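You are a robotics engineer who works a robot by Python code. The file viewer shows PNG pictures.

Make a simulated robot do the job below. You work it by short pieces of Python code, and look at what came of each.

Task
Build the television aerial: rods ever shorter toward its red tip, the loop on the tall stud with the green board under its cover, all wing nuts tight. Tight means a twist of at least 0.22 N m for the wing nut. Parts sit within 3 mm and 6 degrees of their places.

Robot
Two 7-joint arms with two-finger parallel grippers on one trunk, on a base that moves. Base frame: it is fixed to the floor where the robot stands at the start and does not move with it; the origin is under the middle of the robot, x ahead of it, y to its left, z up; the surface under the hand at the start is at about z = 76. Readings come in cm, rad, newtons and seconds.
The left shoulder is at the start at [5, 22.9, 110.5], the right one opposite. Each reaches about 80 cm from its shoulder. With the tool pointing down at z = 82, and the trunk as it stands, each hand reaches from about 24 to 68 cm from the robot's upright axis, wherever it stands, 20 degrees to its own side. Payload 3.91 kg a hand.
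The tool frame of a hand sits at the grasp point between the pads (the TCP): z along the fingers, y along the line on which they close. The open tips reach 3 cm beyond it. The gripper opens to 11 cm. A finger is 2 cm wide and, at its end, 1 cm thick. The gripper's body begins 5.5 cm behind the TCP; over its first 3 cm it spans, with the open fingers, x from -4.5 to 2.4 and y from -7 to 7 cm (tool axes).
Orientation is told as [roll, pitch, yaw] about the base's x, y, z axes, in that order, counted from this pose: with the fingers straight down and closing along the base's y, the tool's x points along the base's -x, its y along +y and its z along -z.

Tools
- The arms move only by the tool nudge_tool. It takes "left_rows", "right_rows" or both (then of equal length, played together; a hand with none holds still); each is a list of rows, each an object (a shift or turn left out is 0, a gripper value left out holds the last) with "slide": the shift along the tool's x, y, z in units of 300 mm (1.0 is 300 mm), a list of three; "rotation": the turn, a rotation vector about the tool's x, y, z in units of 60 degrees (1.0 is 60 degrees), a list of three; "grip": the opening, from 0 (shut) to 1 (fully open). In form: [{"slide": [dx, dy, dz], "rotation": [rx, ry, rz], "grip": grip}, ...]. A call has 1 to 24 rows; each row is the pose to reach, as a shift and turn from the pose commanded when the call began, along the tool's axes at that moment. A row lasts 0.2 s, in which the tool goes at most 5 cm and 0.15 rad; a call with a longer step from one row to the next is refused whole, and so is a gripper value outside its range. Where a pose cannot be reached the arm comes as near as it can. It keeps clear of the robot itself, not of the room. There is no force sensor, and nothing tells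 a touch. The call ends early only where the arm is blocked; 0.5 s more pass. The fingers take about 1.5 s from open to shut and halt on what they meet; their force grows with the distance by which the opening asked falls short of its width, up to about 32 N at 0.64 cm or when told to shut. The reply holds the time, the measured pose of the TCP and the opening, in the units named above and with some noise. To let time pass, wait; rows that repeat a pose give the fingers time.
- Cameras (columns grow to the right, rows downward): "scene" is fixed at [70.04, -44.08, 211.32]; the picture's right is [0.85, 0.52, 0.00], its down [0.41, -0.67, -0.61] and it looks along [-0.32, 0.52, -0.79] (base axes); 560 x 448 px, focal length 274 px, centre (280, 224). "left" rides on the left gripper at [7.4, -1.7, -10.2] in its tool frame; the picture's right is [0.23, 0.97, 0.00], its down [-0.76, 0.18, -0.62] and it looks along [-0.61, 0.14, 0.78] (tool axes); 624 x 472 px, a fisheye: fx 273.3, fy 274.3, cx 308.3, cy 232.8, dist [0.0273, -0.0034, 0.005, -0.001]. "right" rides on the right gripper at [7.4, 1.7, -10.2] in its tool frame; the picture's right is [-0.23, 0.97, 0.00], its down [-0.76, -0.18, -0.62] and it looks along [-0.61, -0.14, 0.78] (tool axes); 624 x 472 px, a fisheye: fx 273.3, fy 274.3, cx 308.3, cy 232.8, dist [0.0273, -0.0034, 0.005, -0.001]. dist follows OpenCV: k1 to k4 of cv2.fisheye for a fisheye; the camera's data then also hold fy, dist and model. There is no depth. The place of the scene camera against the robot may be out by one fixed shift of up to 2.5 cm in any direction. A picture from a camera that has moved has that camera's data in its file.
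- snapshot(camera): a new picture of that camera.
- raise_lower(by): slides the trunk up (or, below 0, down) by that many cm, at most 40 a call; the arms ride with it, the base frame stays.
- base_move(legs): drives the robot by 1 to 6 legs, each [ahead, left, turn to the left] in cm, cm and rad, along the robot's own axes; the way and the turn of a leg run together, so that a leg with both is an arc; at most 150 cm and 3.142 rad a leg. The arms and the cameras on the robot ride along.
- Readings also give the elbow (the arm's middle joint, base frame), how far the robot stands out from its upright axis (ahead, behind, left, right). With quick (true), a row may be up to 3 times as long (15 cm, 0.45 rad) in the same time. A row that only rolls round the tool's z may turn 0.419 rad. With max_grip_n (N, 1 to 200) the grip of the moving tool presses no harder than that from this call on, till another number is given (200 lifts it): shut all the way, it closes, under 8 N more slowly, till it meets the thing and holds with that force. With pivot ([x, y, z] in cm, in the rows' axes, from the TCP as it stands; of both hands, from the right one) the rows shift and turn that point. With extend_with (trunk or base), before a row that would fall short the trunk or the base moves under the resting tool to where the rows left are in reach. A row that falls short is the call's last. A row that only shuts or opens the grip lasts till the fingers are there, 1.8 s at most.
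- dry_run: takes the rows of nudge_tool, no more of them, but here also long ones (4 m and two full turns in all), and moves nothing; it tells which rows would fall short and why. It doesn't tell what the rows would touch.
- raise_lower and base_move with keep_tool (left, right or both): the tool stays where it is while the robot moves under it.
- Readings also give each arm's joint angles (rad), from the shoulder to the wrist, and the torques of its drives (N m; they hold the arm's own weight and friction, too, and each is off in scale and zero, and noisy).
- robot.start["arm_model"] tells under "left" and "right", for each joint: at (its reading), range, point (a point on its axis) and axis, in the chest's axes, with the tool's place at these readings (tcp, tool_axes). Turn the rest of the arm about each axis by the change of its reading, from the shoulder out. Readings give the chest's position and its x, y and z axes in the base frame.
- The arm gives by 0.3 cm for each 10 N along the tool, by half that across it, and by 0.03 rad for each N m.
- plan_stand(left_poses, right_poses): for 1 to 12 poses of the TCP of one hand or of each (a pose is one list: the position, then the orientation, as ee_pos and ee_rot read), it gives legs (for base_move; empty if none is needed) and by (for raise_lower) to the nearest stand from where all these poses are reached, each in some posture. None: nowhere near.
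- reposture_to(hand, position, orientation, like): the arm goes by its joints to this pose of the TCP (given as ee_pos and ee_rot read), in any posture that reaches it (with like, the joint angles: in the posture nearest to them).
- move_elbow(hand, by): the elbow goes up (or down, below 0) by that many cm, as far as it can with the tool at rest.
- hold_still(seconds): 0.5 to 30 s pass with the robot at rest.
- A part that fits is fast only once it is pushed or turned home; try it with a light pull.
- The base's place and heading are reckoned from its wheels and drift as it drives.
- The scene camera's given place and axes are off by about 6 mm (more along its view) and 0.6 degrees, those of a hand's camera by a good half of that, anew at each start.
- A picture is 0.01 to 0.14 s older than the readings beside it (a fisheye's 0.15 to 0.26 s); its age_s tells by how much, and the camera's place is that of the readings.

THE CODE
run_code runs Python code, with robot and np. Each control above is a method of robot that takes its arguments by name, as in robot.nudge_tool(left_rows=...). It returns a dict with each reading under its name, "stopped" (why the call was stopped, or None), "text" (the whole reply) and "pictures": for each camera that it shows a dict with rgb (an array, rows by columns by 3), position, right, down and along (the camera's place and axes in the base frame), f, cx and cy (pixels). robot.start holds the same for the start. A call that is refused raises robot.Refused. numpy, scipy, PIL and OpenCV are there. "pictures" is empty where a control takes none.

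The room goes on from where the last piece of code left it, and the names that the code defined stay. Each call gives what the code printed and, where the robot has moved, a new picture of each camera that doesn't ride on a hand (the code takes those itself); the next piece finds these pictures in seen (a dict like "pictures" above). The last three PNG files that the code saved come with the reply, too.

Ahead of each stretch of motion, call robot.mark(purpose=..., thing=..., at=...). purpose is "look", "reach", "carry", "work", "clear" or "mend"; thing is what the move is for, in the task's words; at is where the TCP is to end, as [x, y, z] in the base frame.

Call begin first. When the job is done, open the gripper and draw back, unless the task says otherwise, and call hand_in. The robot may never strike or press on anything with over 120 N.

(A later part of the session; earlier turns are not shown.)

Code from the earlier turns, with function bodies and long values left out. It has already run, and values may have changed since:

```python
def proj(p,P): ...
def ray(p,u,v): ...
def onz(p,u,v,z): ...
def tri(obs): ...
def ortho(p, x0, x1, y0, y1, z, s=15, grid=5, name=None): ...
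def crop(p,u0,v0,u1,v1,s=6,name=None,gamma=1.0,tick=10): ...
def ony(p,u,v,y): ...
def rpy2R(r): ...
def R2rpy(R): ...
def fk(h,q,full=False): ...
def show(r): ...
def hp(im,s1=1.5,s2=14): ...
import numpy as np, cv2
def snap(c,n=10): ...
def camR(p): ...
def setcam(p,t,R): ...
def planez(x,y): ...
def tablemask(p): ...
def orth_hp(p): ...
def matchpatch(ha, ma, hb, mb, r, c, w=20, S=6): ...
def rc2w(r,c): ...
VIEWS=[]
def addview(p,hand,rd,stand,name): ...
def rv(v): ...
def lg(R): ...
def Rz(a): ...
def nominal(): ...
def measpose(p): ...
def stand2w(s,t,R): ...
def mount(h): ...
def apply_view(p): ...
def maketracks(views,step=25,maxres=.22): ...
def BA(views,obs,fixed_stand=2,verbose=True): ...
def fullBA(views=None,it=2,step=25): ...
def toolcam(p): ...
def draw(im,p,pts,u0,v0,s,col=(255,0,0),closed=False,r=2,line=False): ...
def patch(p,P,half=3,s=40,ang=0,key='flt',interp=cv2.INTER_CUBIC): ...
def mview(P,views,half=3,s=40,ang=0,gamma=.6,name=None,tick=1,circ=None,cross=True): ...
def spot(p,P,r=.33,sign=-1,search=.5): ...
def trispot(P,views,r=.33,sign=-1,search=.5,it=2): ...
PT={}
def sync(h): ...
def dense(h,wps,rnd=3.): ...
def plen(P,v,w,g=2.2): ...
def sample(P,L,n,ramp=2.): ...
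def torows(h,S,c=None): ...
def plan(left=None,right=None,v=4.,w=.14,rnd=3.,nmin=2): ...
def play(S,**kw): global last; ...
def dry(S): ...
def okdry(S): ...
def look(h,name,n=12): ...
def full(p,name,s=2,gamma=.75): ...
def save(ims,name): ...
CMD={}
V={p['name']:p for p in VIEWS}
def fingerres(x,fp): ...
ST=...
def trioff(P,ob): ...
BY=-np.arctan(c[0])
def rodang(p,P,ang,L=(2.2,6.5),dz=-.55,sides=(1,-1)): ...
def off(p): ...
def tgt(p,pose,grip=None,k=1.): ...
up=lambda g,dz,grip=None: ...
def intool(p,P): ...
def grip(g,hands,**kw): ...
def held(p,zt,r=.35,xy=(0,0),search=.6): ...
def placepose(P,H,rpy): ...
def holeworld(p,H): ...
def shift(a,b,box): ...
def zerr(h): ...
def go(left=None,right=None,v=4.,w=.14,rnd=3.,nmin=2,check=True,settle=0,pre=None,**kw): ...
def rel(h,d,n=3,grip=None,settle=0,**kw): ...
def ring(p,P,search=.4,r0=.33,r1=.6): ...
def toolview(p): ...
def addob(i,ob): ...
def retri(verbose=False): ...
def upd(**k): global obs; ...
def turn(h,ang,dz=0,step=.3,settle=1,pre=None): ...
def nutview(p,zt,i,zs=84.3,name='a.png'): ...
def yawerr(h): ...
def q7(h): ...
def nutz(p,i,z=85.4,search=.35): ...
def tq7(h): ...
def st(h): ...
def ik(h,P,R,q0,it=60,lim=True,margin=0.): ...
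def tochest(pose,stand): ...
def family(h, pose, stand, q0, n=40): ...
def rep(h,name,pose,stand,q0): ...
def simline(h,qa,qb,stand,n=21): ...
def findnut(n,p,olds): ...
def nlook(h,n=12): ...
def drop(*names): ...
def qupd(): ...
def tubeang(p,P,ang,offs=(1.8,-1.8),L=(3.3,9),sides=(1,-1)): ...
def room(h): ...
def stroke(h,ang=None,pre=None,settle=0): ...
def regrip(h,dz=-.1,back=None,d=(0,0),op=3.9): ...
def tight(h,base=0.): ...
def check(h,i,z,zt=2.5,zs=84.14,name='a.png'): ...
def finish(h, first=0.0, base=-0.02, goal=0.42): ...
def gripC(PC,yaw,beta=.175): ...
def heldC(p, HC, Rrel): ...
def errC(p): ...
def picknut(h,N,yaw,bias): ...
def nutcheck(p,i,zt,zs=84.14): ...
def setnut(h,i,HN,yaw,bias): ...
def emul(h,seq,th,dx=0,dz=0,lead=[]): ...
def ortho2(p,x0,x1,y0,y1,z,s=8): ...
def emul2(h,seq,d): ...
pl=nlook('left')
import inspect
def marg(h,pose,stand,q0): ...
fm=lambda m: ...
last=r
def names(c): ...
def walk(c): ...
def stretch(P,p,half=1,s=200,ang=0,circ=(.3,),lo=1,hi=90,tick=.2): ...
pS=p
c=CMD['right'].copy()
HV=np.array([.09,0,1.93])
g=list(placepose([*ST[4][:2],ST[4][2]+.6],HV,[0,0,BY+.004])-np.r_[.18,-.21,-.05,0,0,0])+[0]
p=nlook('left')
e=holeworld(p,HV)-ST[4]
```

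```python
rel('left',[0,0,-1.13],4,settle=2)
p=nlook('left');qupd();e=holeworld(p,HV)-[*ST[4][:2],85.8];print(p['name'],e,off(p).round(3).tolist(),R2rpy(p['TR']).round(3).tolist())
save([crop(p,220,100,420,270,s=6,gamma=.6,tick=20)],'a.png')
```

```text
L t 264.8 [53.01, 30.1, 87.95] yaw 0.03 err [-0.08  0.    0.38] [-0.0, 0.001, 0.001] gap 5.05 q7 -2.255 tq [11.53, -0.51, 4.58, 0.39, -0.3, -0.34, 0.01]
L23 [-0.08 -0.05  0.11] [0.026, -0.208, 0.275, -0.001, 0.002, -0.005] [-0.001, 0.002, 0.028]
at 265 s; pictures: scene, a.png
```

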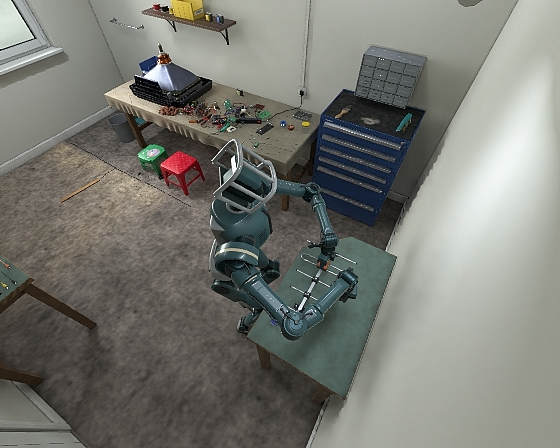

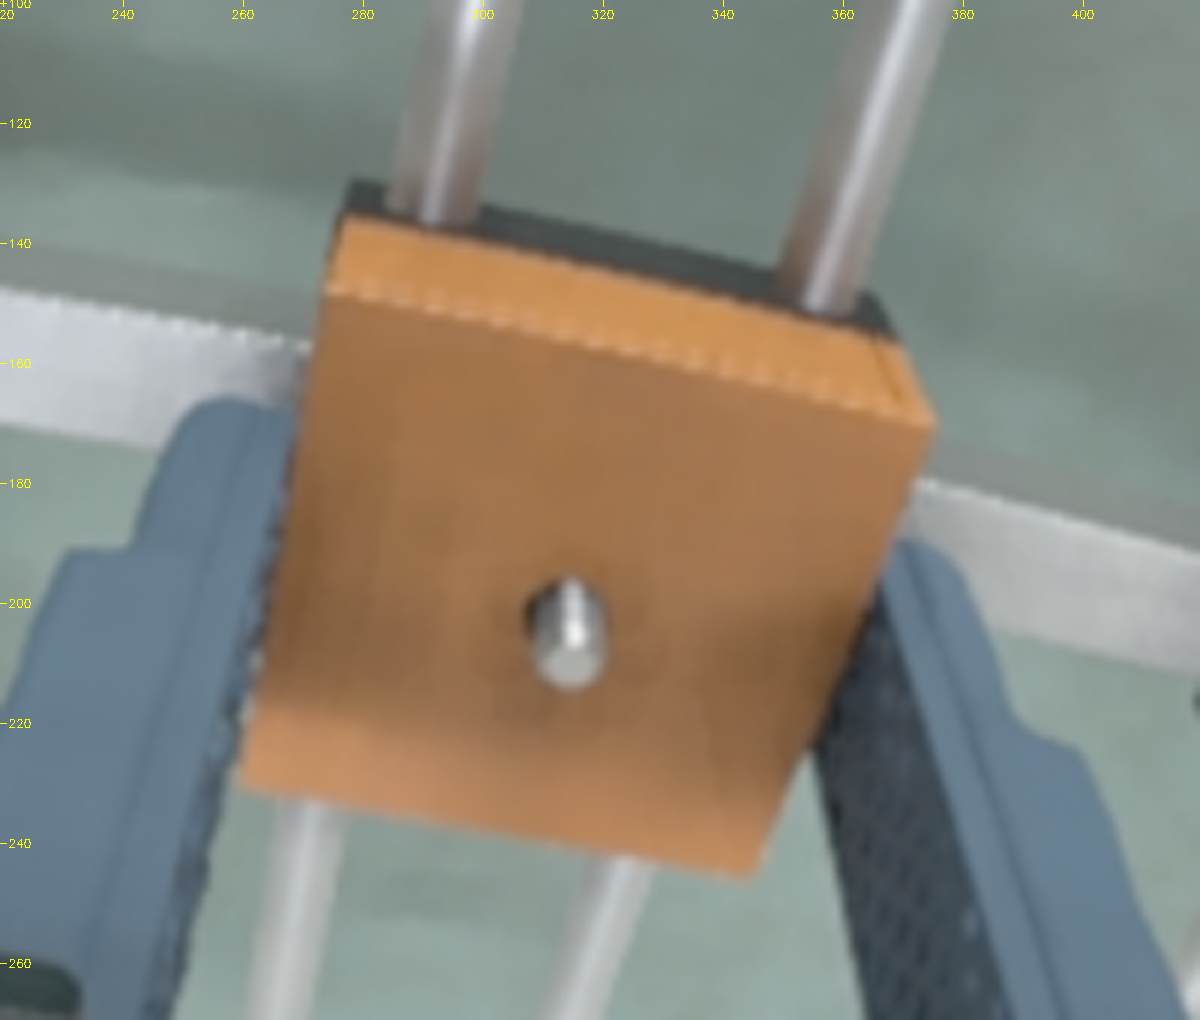

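```python
print(PT.keys())
pr=nlook('right');qupd();print(pr['name'])
N4=findnut('N4',pr,[V['R57']]);N5=findnut('N5',V['R58'],[V['R60'],V['R59']])
save([mview(N4+[0,0,.3],[pr,V['R57']],2.5,110,ang=1.47,tick=.5,gamma=.7),mview(N5+[0,0,.3],[V['R58'],V['R60']],2.5,110,ang=1.6,tick=.5,gamma=.7)],'a.png')
mview([67,33,83.6],[V['R57'],pr],8,36,tick=1,gamma=.7,name='b.png');
```

```text
dict_keys(['A', 'B', 'C', 'D', 'loop', 'cover', 'N1', 'N2', 'N3', 'N4', 'N5'])
R69
<string>:30: RuntimeWarning: invalid value encountered in scalar divide
code34:11: RuntimeWarning: invalid value encountered in scalar divide
  di=(N[i+1,j]-N[i-1,j])/2/(2*N[i,j]-N[i+1,j]-N[i-1,j]);dj=(N[i,j+1]-N[i,j-1])/2/(2*N[i,j]-N[i,j+1]-N[i,j-1])
N4 [nan nan nan] [nan nan nan] [[nan, nan], [nan, nan]] table nan
N5 [52.02 49.13 76.76] [52.   49.12 76.76] [[-0.0, 0.0], [0.0, -0.0], [-0.0, -0.0]] table 75.99
at 265 s; pictures: a.png, b.png
```

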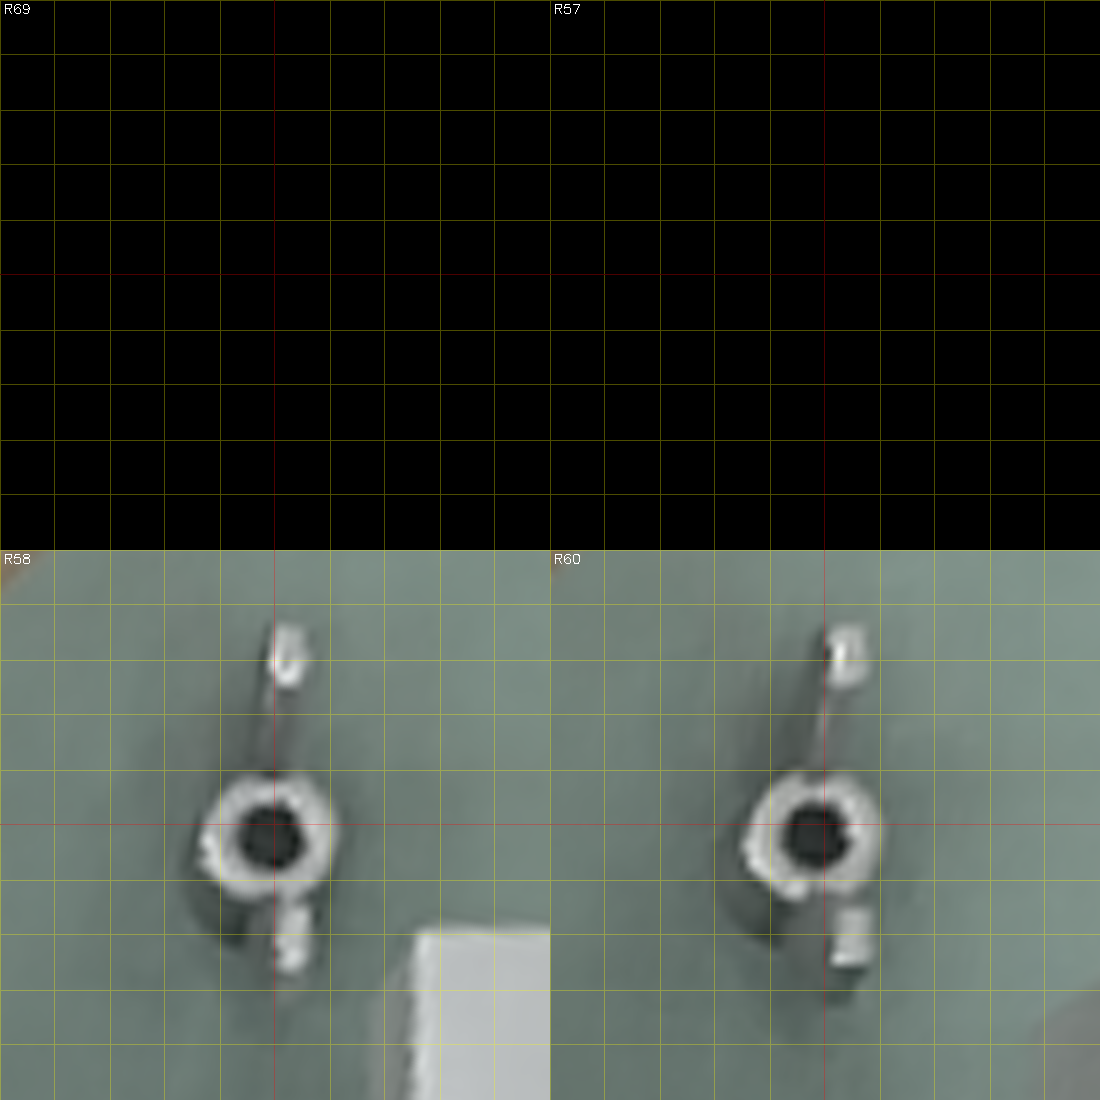

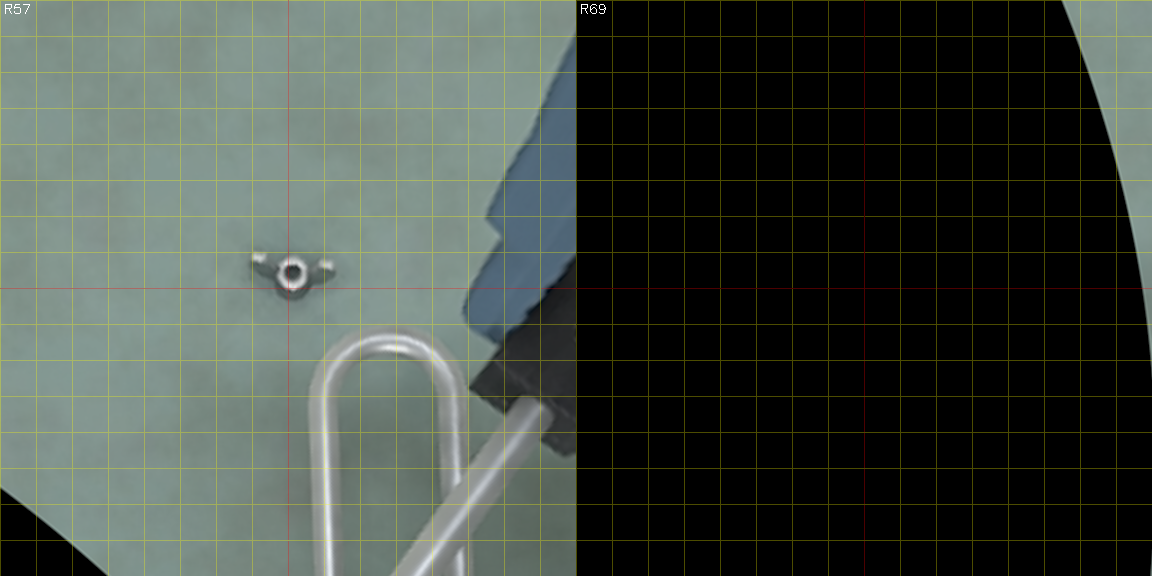

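```python
PT['N4']=np.array([70.86,32.78,76.8]);N4=ring(V['R57'],PT['N4'])[0];print(N4);PT['N4']=N4
c=CMD['left'].copy()
gR=[N4[0]-.15,N4[1]+.33,82.5,0,0,1.46-np.pi+.007,3.4];gL=[N5[0]-.28,N5[1]+.2,82.5,0,0,1.615+np.pi+.005,3.4]
print(emul2('right',[up(gR,5),gR,up(gR,-3.3)],[0,0]))
robot.mark(purpose='clear',thing='cover',at=[c[0],c[1],91.5])
c[2]+=.2;c[6]=6.5;S=[c.copy(),c.copy()]
for dz in (.4,1.6,3.0):
    s=c.copy();s[2]+=dz;S.append(s)
SS=plan(left=[[c[0],c[1],c[2]+3.2,0,0,c[5],6.5]],v=4)
c0=CMD['left'].copy();c0[2]+=.15;c0[6]=6.5
play({'left':np.array([c0])})
robot.mark(purpose='reach',thing='wing nuts',at=[N4[0],N4[1],79.3])
go(left=[[c[0],c[1]+.1,91.2,0,0,.1,6.5],[52.3,44,92,0,0,3.3,4.5],up(gL,5.5),gL],right=[[70.2,29,89.5,0,0,-1.6,3.4],up(gR,4),gR],v=4,w=.145,rnd=2,settle=2)
pr=nlook('right');pl=nlook('left');qupd()
N4=findnut('N4',pr,[V['R57']]);N5=findnut('N5',pl,[V['R58'],V['R60']])
print(off(pr).round(3).tolist(),off(pl).round(3).tolist(),intool(pr,N4),intool(pl,N5))
save([np.hstack([crop(q_,150,40,470,280,s=2,gamma=.7,tick=40) for q_ in (pr,pl)]),np.hstack([mview(N4+[0,0,.6],[pr],2.5,110,ang=1.46,tick=.5,gamma=.7),mview(N5+[0,0,.6],[pl],2.5,110,ang=1.615,tick=.5,gamma=.7)])],'a.png')
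```

```text
[70.83 32.81 76.8 ]
every row is in reach
L t 265.6 [53.1, 30.03, 87.72] yaw 0.03 err [ 0.01 -0.07  0.  ] [-0.001, 0.001, 0.001] gap 6.55 q7 -2.253 tq [13.15, -1.04, 6.13, 1.08, 0.05, -0.08, -0.02]
Traceback (most recent call last):
  File "code115", line 13, in <module>
    go(left=[[c[0],c[1]+.1,91.2,0,0,.1,6.5],[52.3,44,92,0,0,3.3,4.5],up(gL,5.5),gL],right=[[70.2,29,89.5,0,0,-1.6,3.4],up(gR,4),gR],v=4,w=.145,rnd=2,settle=2)
    ~~^^^^^^^^^^^^^^^^^^^^^^^^^^^^^^^^^^^^^^^^^^^^^^^^^^^^^^^^^^^^^^^^^^^^^^^^^^^^^^^^^^^^^^^^^^^^^^^^^^^^^^^^^^^^^^^^^^^^^^^^^^^^^^^^^^^^^^^^^^^^^^^^^^^^^^^^
  File "code33", line 4, in go
    if check: okdry(S)
              ~~~~~^^^
RuntimeError: left hand would fall short: row 16, 17, 18, 19, 20, 21, 22, 23, 24 (row 16: joint 7 at its end (1 is at the shoulder); short by 0.5 cm and 2.513 rad; another posture of the arm reaches the last pose; with extend_with the robot looks for a place from which the rows are in reach)
at 266 s; pictures: scene
```

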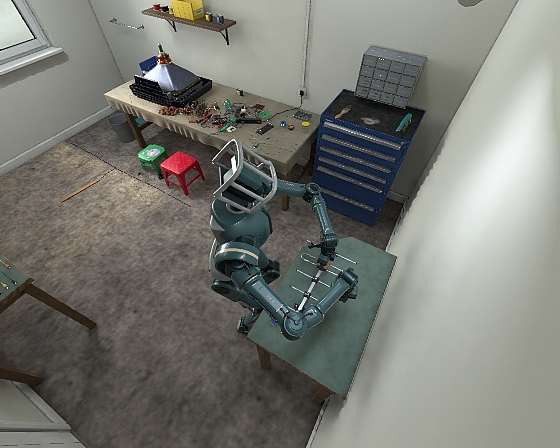

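```python
c=CMD['left'].copy()
WL=[[c[0],c[1]+.1,91.2,0,0,.1,6.5],[52.3,44,92,0,0,3.3,4.5],up(gL,5.5),gL];WR=[[70.2,29,89.5,0,0,-1.6,3.4],up(gR,4),gR]
S=plan(WL,WR,4,.145,2)
print(len(S['left']));print(np.round(S['left'][:,[0,1,2,5,6]],2))
rows=torows('left',S['left']);print([round(r_['rotation'][2],2) for r_ in rows])
import dis
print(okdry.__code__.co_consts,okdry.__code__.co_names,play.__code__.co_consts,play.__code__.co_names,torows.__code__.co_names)
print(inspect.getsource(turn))
```

```text
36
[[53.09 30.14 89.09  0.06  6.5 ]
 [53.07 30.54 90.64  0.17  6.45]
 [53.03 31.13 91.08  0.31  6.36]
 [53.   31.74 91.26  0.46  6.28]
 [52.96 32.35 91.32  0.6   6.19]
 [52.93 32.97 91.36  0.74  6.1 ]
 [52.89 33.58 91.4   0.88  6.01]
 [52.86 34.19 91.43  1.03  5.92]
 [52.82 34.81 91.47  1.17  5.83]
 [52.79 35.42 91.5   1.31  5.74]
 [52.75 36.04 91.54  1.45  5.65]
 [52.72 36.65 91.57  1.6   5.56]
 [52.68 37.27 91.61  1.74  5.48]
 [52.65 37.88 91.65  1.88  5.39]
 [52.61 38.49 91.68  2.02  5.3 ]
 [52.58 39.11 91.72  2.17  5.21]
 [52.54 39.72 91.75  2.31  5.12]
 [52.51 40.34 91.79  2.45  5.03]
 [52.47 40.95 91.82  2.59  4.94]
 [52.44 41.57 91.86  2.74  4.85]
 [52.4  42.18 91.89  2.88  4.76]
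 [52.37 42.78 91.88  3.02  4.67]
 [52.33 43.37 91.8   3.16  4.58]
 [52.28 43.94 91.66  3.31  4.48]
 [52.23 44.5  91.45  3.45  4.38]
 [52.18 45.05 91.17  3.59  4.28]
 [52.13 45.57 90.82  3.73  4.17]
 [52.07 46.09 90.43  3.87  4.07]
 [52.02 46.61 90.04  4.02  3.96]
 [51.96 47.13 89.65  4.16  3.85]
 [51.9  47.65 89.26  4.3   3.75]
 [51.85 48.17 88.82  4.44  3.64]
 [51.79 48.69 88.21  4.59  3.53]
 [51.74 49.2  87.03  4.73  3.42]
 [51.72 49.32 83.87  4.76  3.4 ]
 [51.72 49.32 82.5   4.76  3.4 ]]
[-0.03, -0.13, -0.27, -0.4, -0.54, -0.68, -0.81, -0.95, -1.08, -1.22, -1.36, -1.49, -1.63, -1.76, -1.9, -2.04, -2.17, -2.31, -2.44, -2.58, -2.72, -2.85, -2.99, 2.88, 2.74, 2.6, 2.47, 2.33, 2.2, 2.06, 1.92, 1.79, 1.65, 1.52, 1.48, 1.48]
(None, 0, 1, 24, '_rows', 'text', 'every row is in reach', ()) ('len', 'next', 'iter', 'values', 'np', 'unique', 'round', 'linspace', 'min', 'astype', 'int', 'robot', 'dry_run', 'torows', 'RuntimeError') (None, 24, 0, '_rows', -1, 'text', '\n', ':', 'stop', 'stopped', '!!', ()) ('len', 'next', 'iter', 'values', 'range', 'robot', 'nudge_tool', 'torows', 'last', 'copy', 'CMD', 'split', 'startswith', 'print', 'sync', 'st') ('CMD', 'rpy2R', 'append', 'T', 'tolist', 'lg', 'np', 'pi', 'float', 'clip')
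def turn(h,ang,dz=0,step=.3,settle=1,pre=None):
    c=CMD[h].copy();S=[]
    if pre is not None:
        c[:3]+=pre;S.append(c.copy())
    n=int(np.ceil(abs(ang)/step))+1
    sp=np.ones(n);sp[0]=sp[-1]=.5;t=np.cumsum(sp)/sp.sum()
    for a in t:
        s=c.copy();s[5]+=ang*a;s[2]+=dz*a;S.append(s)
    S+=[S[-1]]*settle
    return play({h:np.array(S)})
at 266 s; pictures: none, as the robot has not moved
```

```python
def urows(h,S):
    rows=torows(h,S)
    for r_,s in zip(rows,S): r_['rotation']=[r_['rotation'][0]*0,r_['rotation'][1]*0,float(-(s[5]-CMD[h][5])/(np.pi/3))]
    return rows
def go2(left=None,right=None,v=4.,w=.145,rnd=2.,settle=2):
    S=plan(left,right,v,w,rnd);n=len(next(iter(S.values())))
    ix=np.unique(np.round(np.linspace(0,n-1,min(n,24))).astype(int))
    t=robot.dry_run(**{h+'_rows':urows(h,s[ix]) for h,s in S.items()})['text']
    if 'every row is in reach' not in t: raise RuntimeError(t)
    S={h:np.vstack([s]+[s[-1:]]*settle) for h,s in S.items()};n+=settle
    k=int(np.ceil(n/21));b=np.linspace(0,n,k+1).astype(int)
    for i in range(k):
        r_=play({h:s[b[i]:b[i+1]] for h,s in S.items()})
        assert last['stopped'] is None and 'short' not in last['text'],last['text']
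print(CMD)
go2(WL,WR)
pr=nlook('right');pl=nlook('left');qupd()
N4=findnut('N4',pr,[V['R57']]);N5=findnut('N5',pl,[V['R58'],V['R60']])
print(off(pr).round(3).tolist(),off(pl).round(3).tolist(),intool(pr,N4),intool(pl,N5))
save([np.hstack([crop(q_,150,40,470,280,s=2,gamma=.7,tick=40) for q_ in (pr,pl)]),np.hstack([mview(N4+[0,0,.6],[pr],2.5,110,ang=1.46,tick=.5,gamma=.7),mview(N5+[0,0,.6],[pl],2.5,110,ang=1.615,tick=.5,gamma=.7)])],'a.png')
```

```text
{'left': array([53.09, 30.1 , 87.72,  0.  ,  0.  ,  0.03,  6.5 ]), 'right': array([68. , 15. , 91. ,  0. ,  0. , -1.2,  3.4])}
L t 269.9 [52.4, 41.0, 91.77] yaw 2.59 err [-0.07  0.05 -0.05] [0.002, -0.001, 0.005] gap 4.97 q7 0.065 tq [13.5, 0.4, 6.14, 1.76, 0.13, -0.11, -0.01]
R t 269.9 [69.95, 27.04, 89.64] yaw -1.54 err [ 0.07  0.08 -0.08] [-0.004, 0.001, 0.002] gap 3.4 q7 -0.335 tq [22.31, -0.04, 6.31, 0.93, 0.11, -0.08, -0.04]
L t 274.0 [51.68, 49.45, 82.45] yaw 4.76 err [-0.04  0.13 -0.05] [-0.004, -0.0, 0.003] gap 3.39 q7 1.902 tq [13.3, 1.61, 5.13, 2.81, 0.01, -0.09, -0.02]
R t 274.0 [70.82, 33.14, 82.55] yaw -1.67 err [ 0.14 -0.    0.05] [-0.0, -0.002, 0.002] gap 3.4 q7 -0.396 tq [23.75, 0.11, 4.26, 1.84, 0.15, -0.04, -0.12]
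N4 [70.88 32.83 76.77] [70.87 32.85 76.77] [[0.0, -0.0], [-0.0, 0.0]] table 75.99
N5 [52.04 49.14 76.75] [52.03 49.11 76.75] [[-0.0, -0.0], [-0.0, 0.0], [0.0, -0.0]] table 75.98
[0.203, -0.287, 0.001, 0.002, 0.001, -0.005] [0.227, -0.14, -0.006, 0.001, -0.004, -0.003] [-0.01 -0.02  5.73] [-0.05  0.07  5.75]
at 274 s; pictures: scene, a.png
```

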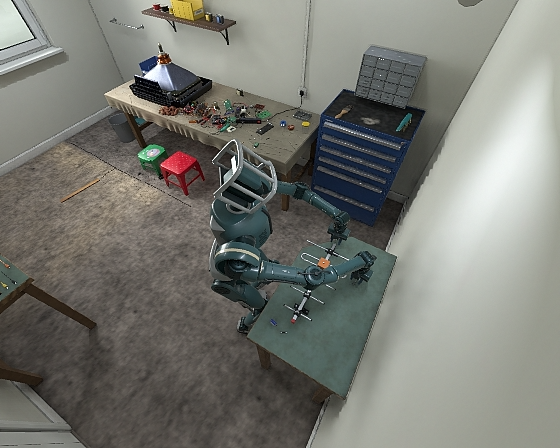

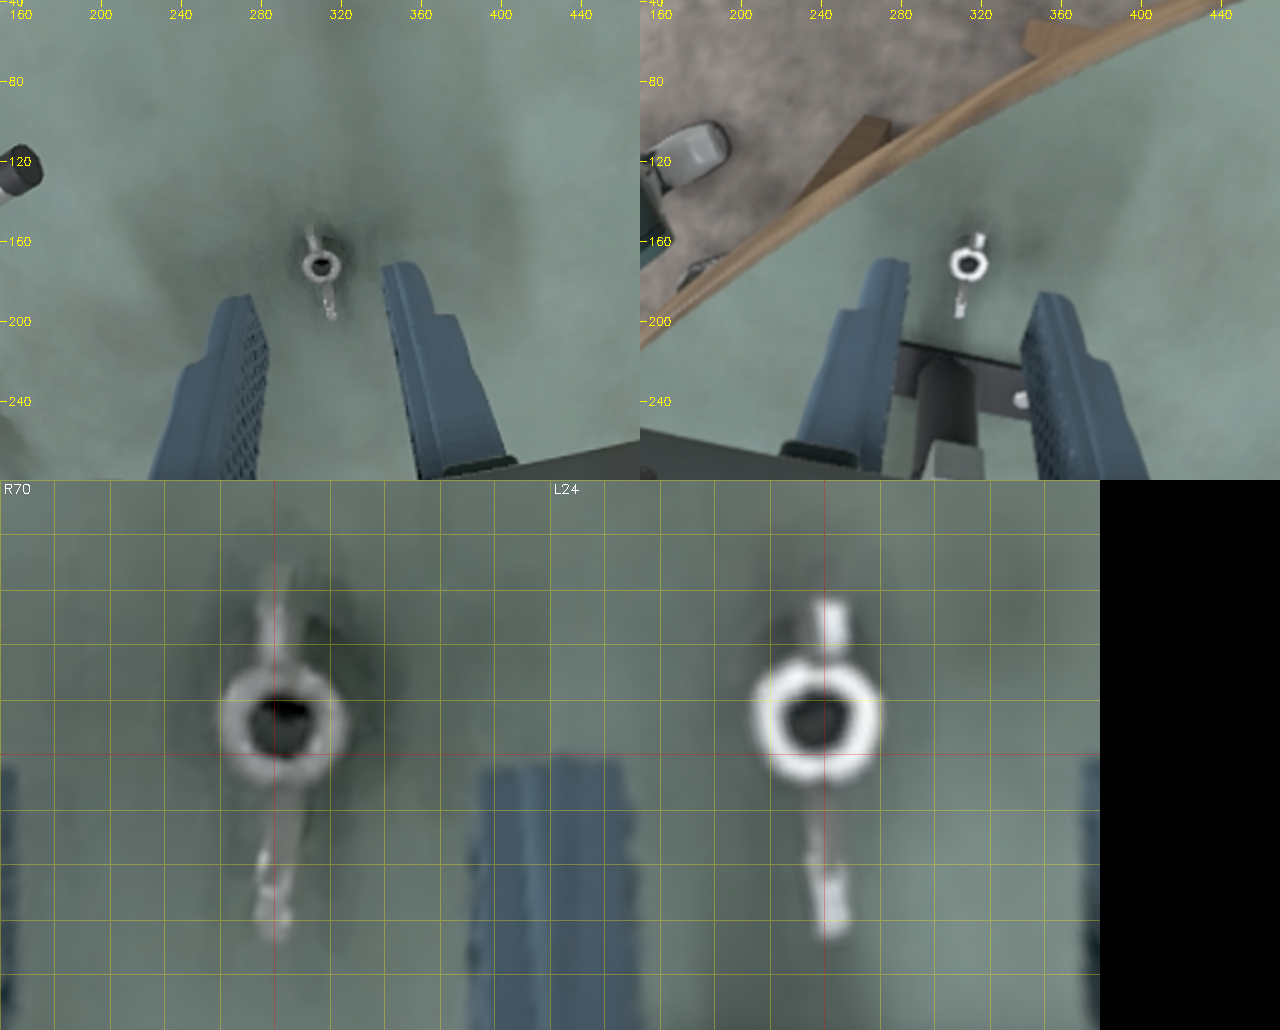

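```python
NN={'right':N4,'left':N5}
gR=[N4[0]-.17,N4[1]+.3,N4[2]+2.47,0,0,CMD['right'][5],2.5];gL=[N5[0]-.23,N5[1]+.15,N5[2]+2.47,0,0,CMD['left'][5],2.5]
go(right=[up(gR,1.5),gR],left=[up(gL,1.5),gL],v=1.3,rnd=1,settle=2)
P2={h:nlook(h) for h in NN};qupd();DD={}
for h,p in P2.items():
    Nn=ring(p,NN[h])[0];t=intool(p,Nn);DD[h]=(Nn-p['T']+[0,0,2.47],t);print(p['name'],'nut in tool',t,DD[h][0],off(p).round(3).tolist())
save([np.hstack([crop(q_,230,130,390,260,s=4,gamma=.7,tick=20) for q_ in P2.values()])],'a.png')
```

```text
L t 275.7 [51.78, 49.36, 79.25] yaw 4.76 err [-0.02  0.1   0.03] [-0.002, -0.0, 0.003] gap 2.45 q7 1.876 tq [13.19, 1.48, 5.0, 3.39, 0.05, 0.04, 0.03]
R t 275.7 [70.64, 33.08, 79.27] yaw -1.67 err [-0.06 -0.07  0.03] [-0.0, -0.001, 0.002] gap 2.58 q7 -0.463 tq [22.71, 0.07, 3.32, 1.83, 0.08, -0.1, -0.06]
R71 nut in tool [-0.01  0.03  2.53] [ 0.03 -0.02 -0.06] [0.138, -0.313, 0.061, 0.002, -0.0, -0.005]
L25 nut in tool [0.   0.02 2.39] [ 0.02 -0.    0.08] [0.222, -0.118, -0.08, 0.0, -0.003, -0.003]
at 276 s; pictures: scene, a.png
```

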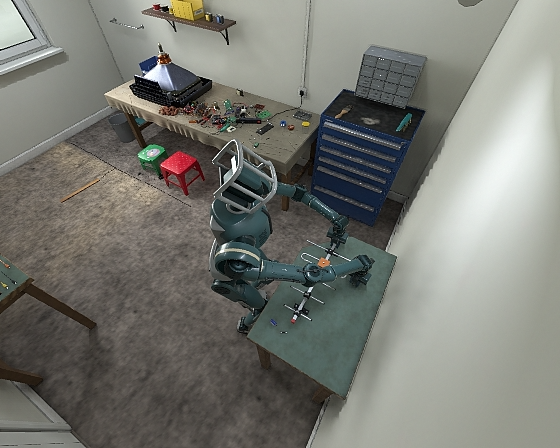

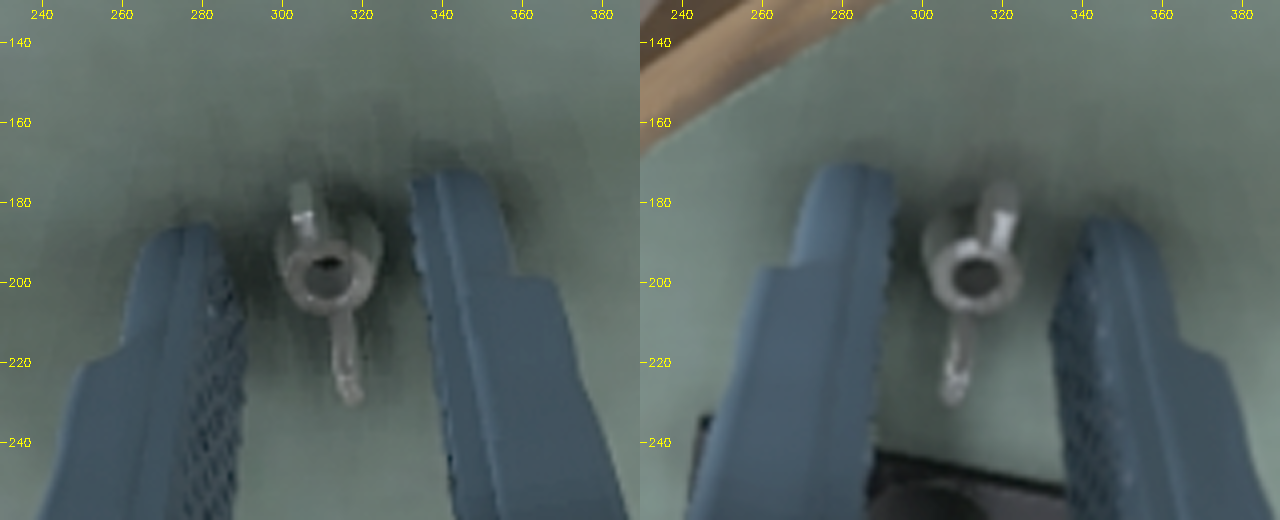

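```python
S={}
for h in NN:
    c=CMD[h].copy();c[2]+=(.1 if h=='left' else 0);c[6]=2.1;a_=c.copy();c[6]=0;S[h]=np.array([a_,c,c])
play(S)
VIEWS.pop();VIEWS.pop()
P2={h:nlook(h) for h in NN};qupd();ZT={h:P2[h]['T'][2]-NN[h][2] for h in NN};print(ZT)
save([np.hstack([crop(p,250,150,370,250,s=4,gamma=.7,tick=20),mview([0,0,-ZT[h]],[toolview(p)],1,200,tick=.2,circ=[.33,.6])]) for h,p in P2.items()],'b.png')
VIEWS.pop();VIEWS.pop()
for h,p in P2.items(): print(h,ring(toolview(p),[0,0,-ZT[h]]))
```

```text
R t 276.9 [70.61, 33.15, 79.54] yaw -1.67 err [-0.09  0.    0.3 ] [-0.0, -0.001, 0.002] gap 1.19 q7 -0.463 tq [21.44, -0.14, 3.06, 1.18, 0.08, -0.06, -0.13]
L t 276.9 [51.71, 49.37, 79.24] yaw 4.76 err [-0.09  0.11 -0.08] [-0.002, -0.0, 0.003] gap 1.27 q7 1.876 tq [13.41, 1.2, 5.1, 3.4, 0.06, 0.01, 0.05]
{'right': np.float64(2.6463719063529823), 'left': np.float64(2.4784979003400025)}
right (array([ 0.07,  0.12, -2.65]), np.float32(107.09573))
left (array([-0.04, -0.02, -2.48]), np.float32(188.97852))
at 277 s; pictures: scene, b.png
```

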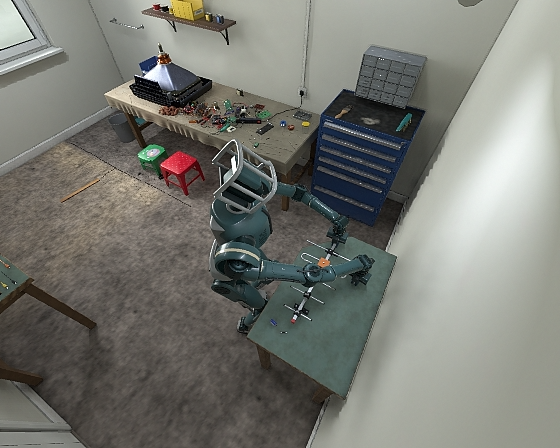

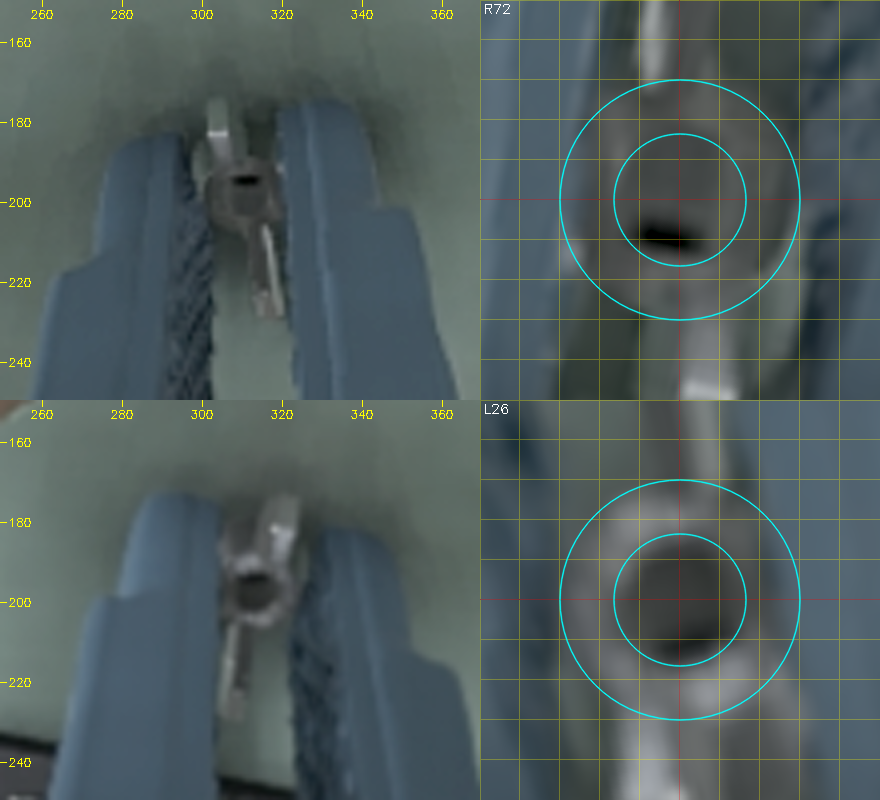

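```python
ZT['right']=2.53
cR=CMD['right'].copy();cL=CMD['left'].copy()
robot.mark(purpose='carry',thing='wing nut',at=[52.95,30.15,89.6])
gR=[ST[4][0]-.15,ST[4][1]+.22,ST[4][2]+5.7,0,0,1.62,0]
go2(right=[[cR[0],cR[1],85,0,0,cR[5],0],[69,32.7,90.5,0,0,cR[5]+.45,0],[58,31,92.6,0,0,.7,0],gR],left=[[cL[0],cL[1]+.3,84,0,0,cL[5],0],[50.8,54,89.5,0,0,5.0,0]],v=4,w=.145,rnd=2)
p=nlook('right');qupd();print(p['name'],off(p).round(3).tolist(),p['T']-ST[4],ring(toolview(p),[0,0,-ZT['right']]))
nutcheck(p,4,ZT['right'],85.8)
```

```text
L t 280.2 [51.3, 50.73, 85.38] yaw 4.82 err [-0.25  0.07  0.02] [-0.004, -0.002, 0.0] gap 1.27 q7 1.944 tq [13.93, 1.47, 5.3, 3.28, 0.02, 0.0, -0.03]
R t 280.2 [61.92, 31.57, 91.8] yaw 0.03 err [ 0.09 -0.02 -0.07] [0.001, -0.003, -0.003] gap 1.19 q7 -1.635 tq [21.39, 0.02, 7.11, 1.0, 0.2, 0.08, -0.05]
L t 283.1 [50.53, 53.92, 89.55] yaw 5.0 err [-0.27 -0.08  0.05] [-0.001, -0.002, -0.003] gap 1.27 q7 2.07 tq [13.18, 2.06, 5.51, 2.59, -0.02, -0.05, 0.0]
R t 283.1 [52.93, 30.1, 92.27] yaw 1.62 err [-0.02 -0.05  0.  ] [-0.003, 0.001, -0.004] gap 1.19 q7 -2.918 tq [18.7, 0.95, 7.41, 0.77, 0.18, -0.02, -0.1]
R73 [0.05, -0.237, 0.061, 0.0, 0.002, -0.008] [-0.1  -0.02  5.77] (array([ 0.25, -0.07, -2.53]), np.float32(119.04211))
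at 283 s; pictures: scene, a.png
```

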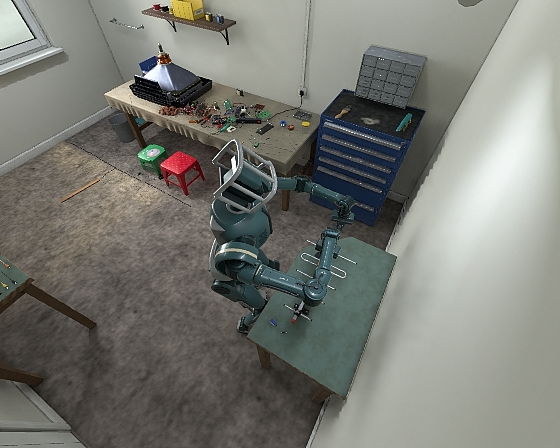

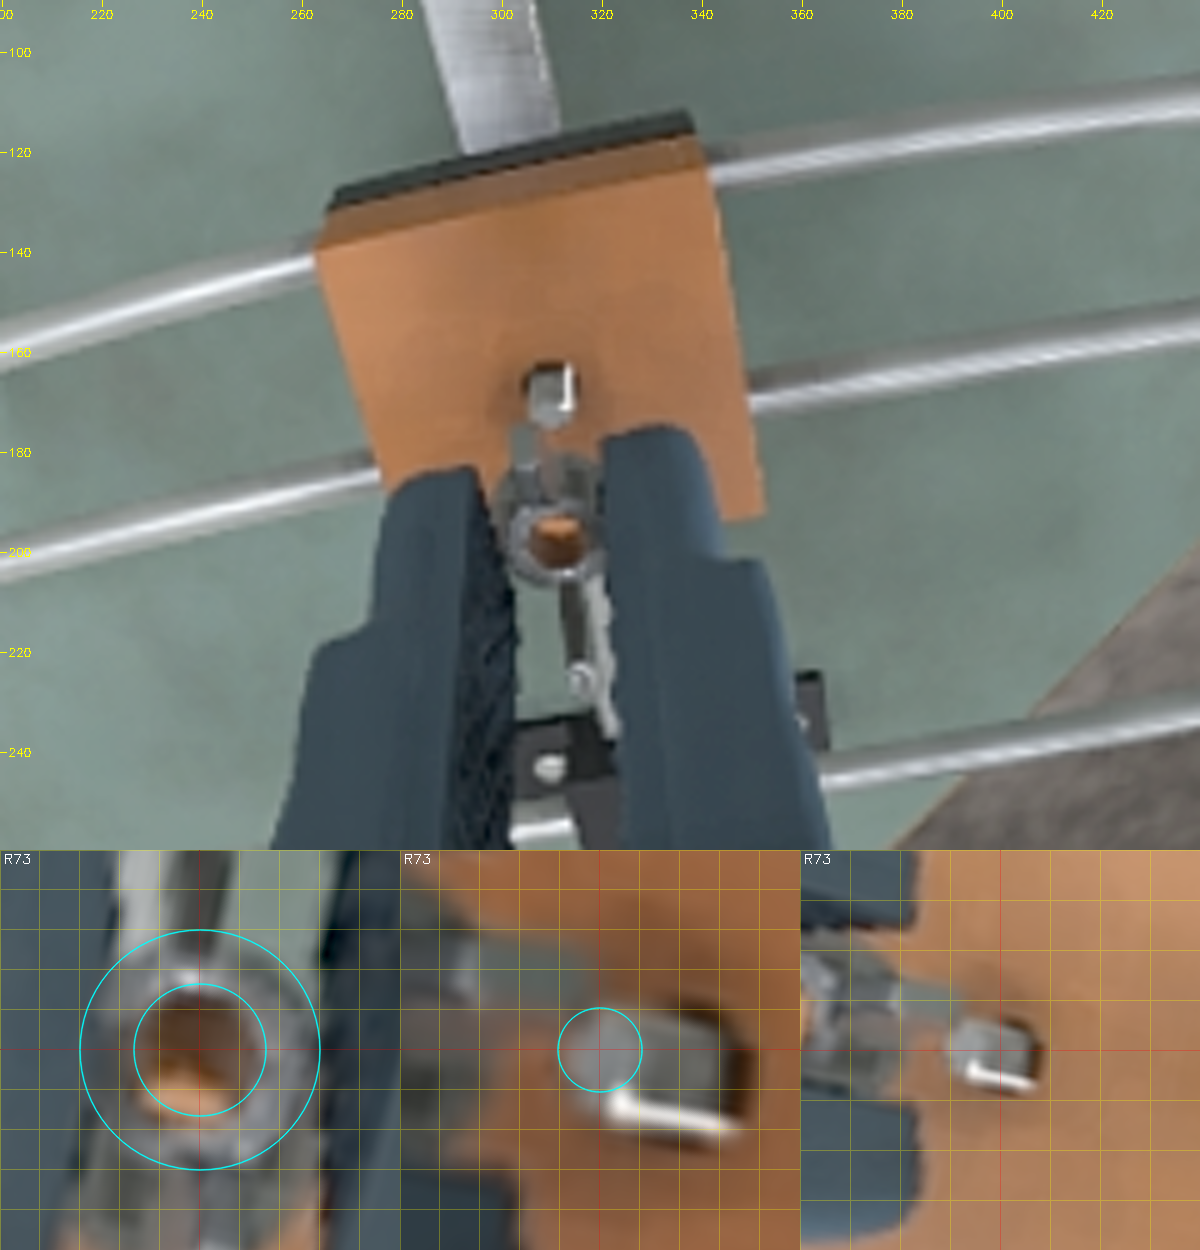

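```python
HN=np.array([.02,0,3.33])
e=setnut('right',4,HN,1.62,[-.08,.24,-.03])
```

```text
R t 284.4 [53.06, 30.08, 90.15] yaw 1.62 err [ 0.04 -0.11  0.01] [-0.003, 0.001, -0.005] gap 1.19 q7 -2.925 tq [19.91, 0.2, 7.56, 1.66, 0.15, 0.06, -0.06]
R74 [ 0.01 -0.04  0.31]
R t 285.5 [53.08, 30.37, 90.0] yaw 1.62 err [0.06 0.16 0.67] [-0.0, 0.002, -0.004] gap 1.19 q7 -2.932 tq [13.8, 0.88, 4.16, 0.75, -0.09, -0.11, -0.08]
R75 [0.11 0.11 0.04] [0.196, -0.146, 0.599, 0.002, 0.0, -0.009] (np.float64(87.498), [0.016, -0.003], 84)
at 286 s; pictures: scene, a.png
```

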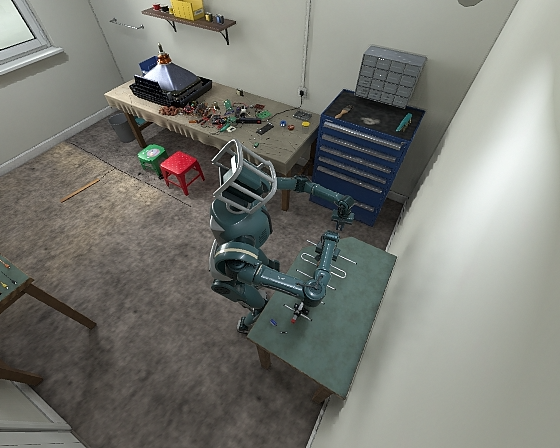

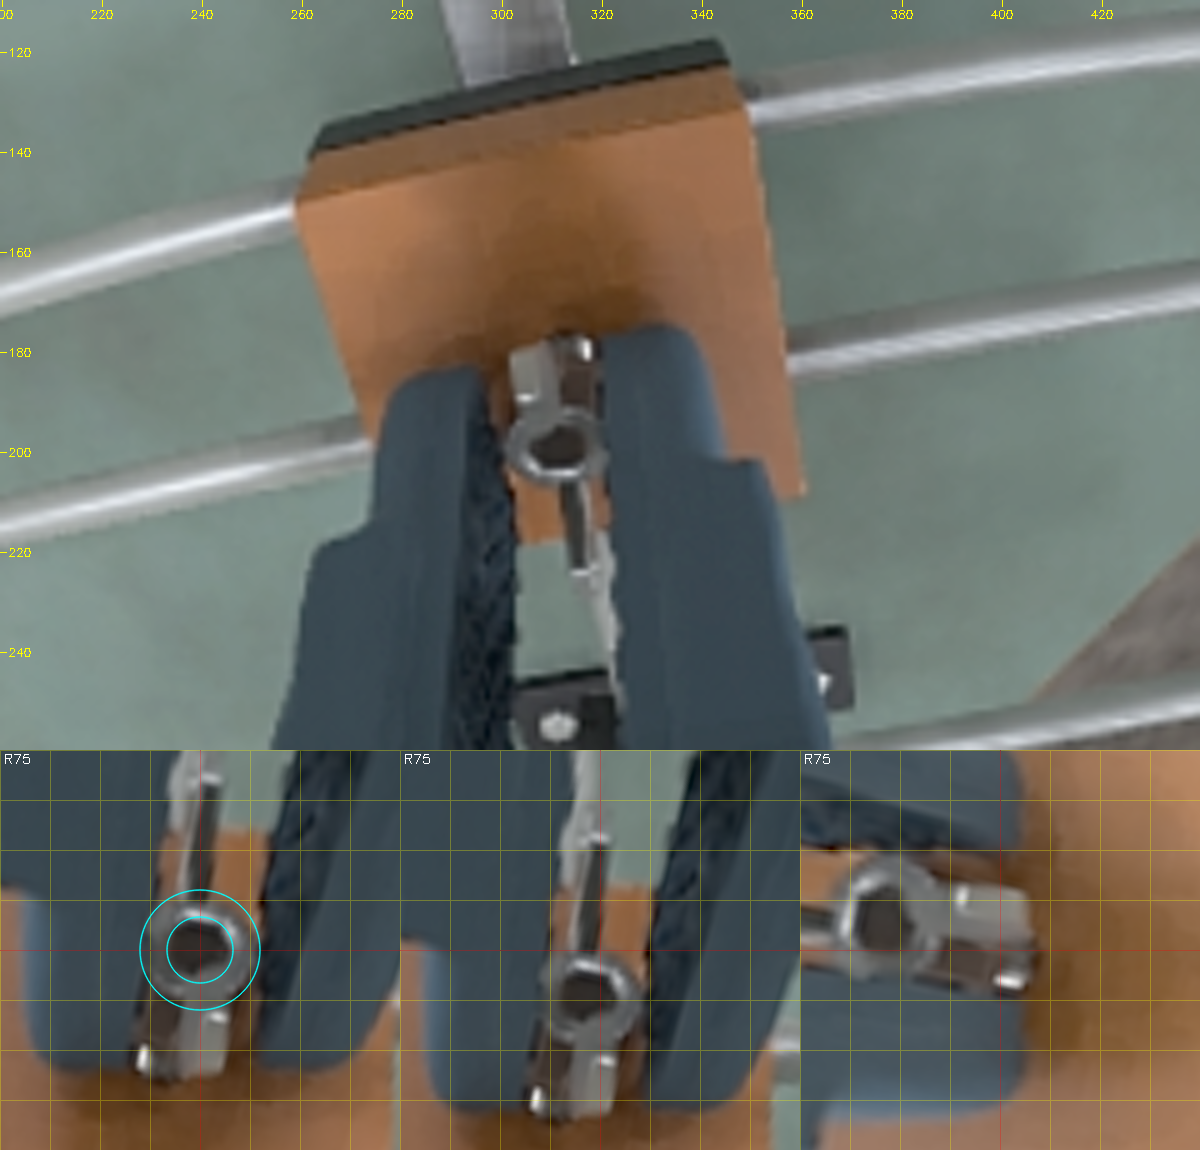

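```python
vs=[V['R72'],V['R73'],V['R74'],V['R75']]
save([np.hstack([crop(q_,290,165,335,240,s=7,gamma=.55,tick=10) for q_ in vs]),np.hstack([mview([0,0,-2.53],[toolview(q_)],1.05,150,tick=.2,gamma=.55,circ=[.33,.6]) for q_ in vs])],'a.png')
```

```text
at 286 s; pictures: a.png
```

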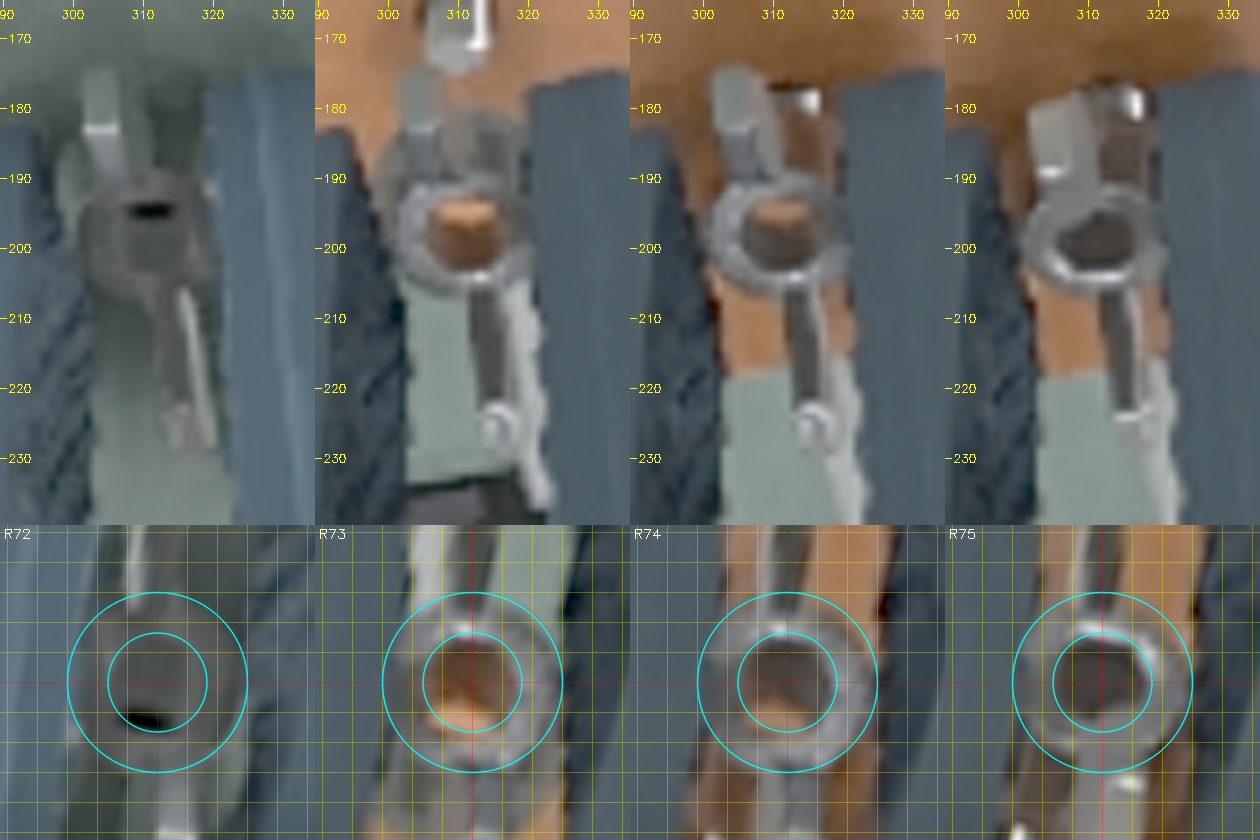

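```python
robot.mark(purpose='mend',thing='wing nut',at=[52.92,30.15,89.6])
rel('right',[-.11,-.07,.45],3,settle=2)
p=nlook('right');qupd();e=holeworld(p,HN)-ST[4];print(p['name'],e,off(p).round(3).tolist());VIEWS.pop()
def cmpv(vs,zt=2.53): save([np.hstack([crop(q_,290,165,335,240,s=7,gamma=.55,tick=10) for q_ in vs]),np.hstack([mview([0,0,-zt],[toolview(q_)],1.05,150,tick=.2,gamma=.55,circ=[.33,.6]) for q_ in vs])],'a.png')
cmpv([V['R74'],V['R75'],p])
```

```text
R t 286.7 [52.98, 30.19, 89.84] yaw 1.62 err [0.07 0.05 0.06] [-0.002, 0.002, -0.005] gap 1.13 q7 -2.923 tq [18.2, 0.23, 6.92, 0.97, 0.14, 0.31, -0.06]
R76 [-0.08  0.07  0.03] [0.113, -0.118, 0.133, 0.001, 0.001, -0.01]
at 287 s; pictures: scene, a.png
```

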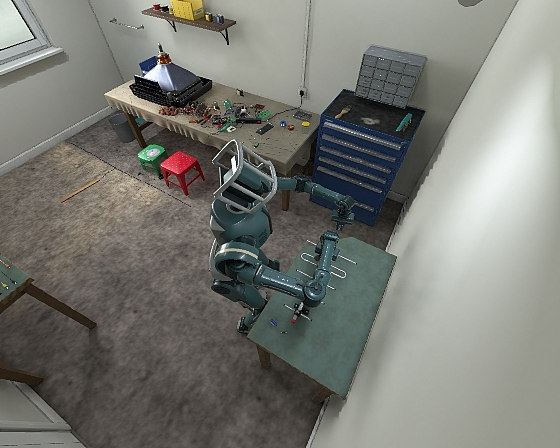

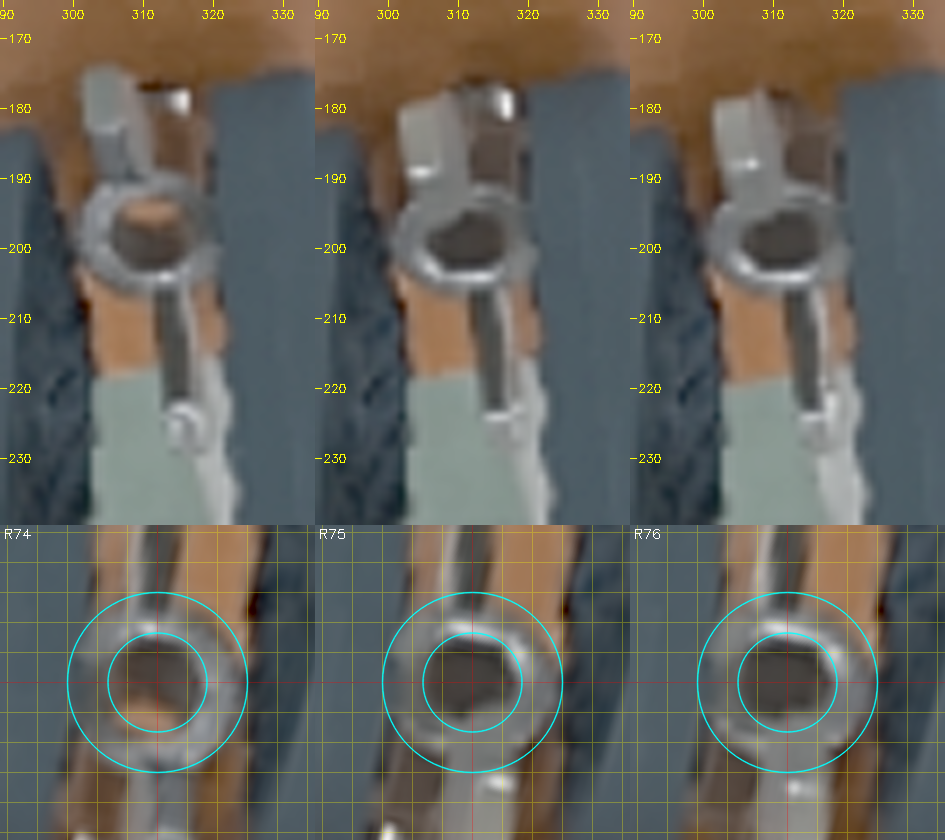

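```python
rel('right',[0,-.01,-.33],3,settle=2)
p=nlook('right');qupd();e=holeworld(p,HN)-ST[4];print(p['name'],e,off(p).round(3).tolist());VIEWS.pop()
cmpv([V['R74'],V['R75'],V['R76'],p])
```

```text
R t 287.8 [52.98, 30.2, 89.84] yaw 1.62 err [0.07 0.07 0.39] [-0.001, 0.003, -0.005] gap 1.12 q7 -2.925 tq [16.09, 0.15, 5.21, 1.09, 0.09, -0.14, -0.13]
R77 [-0.03  0.02 -0.05] [0.162, -0.159, 0.395, 0.001, 0.001, -0.01]
at 288 s; pictures: scene, a.png
```

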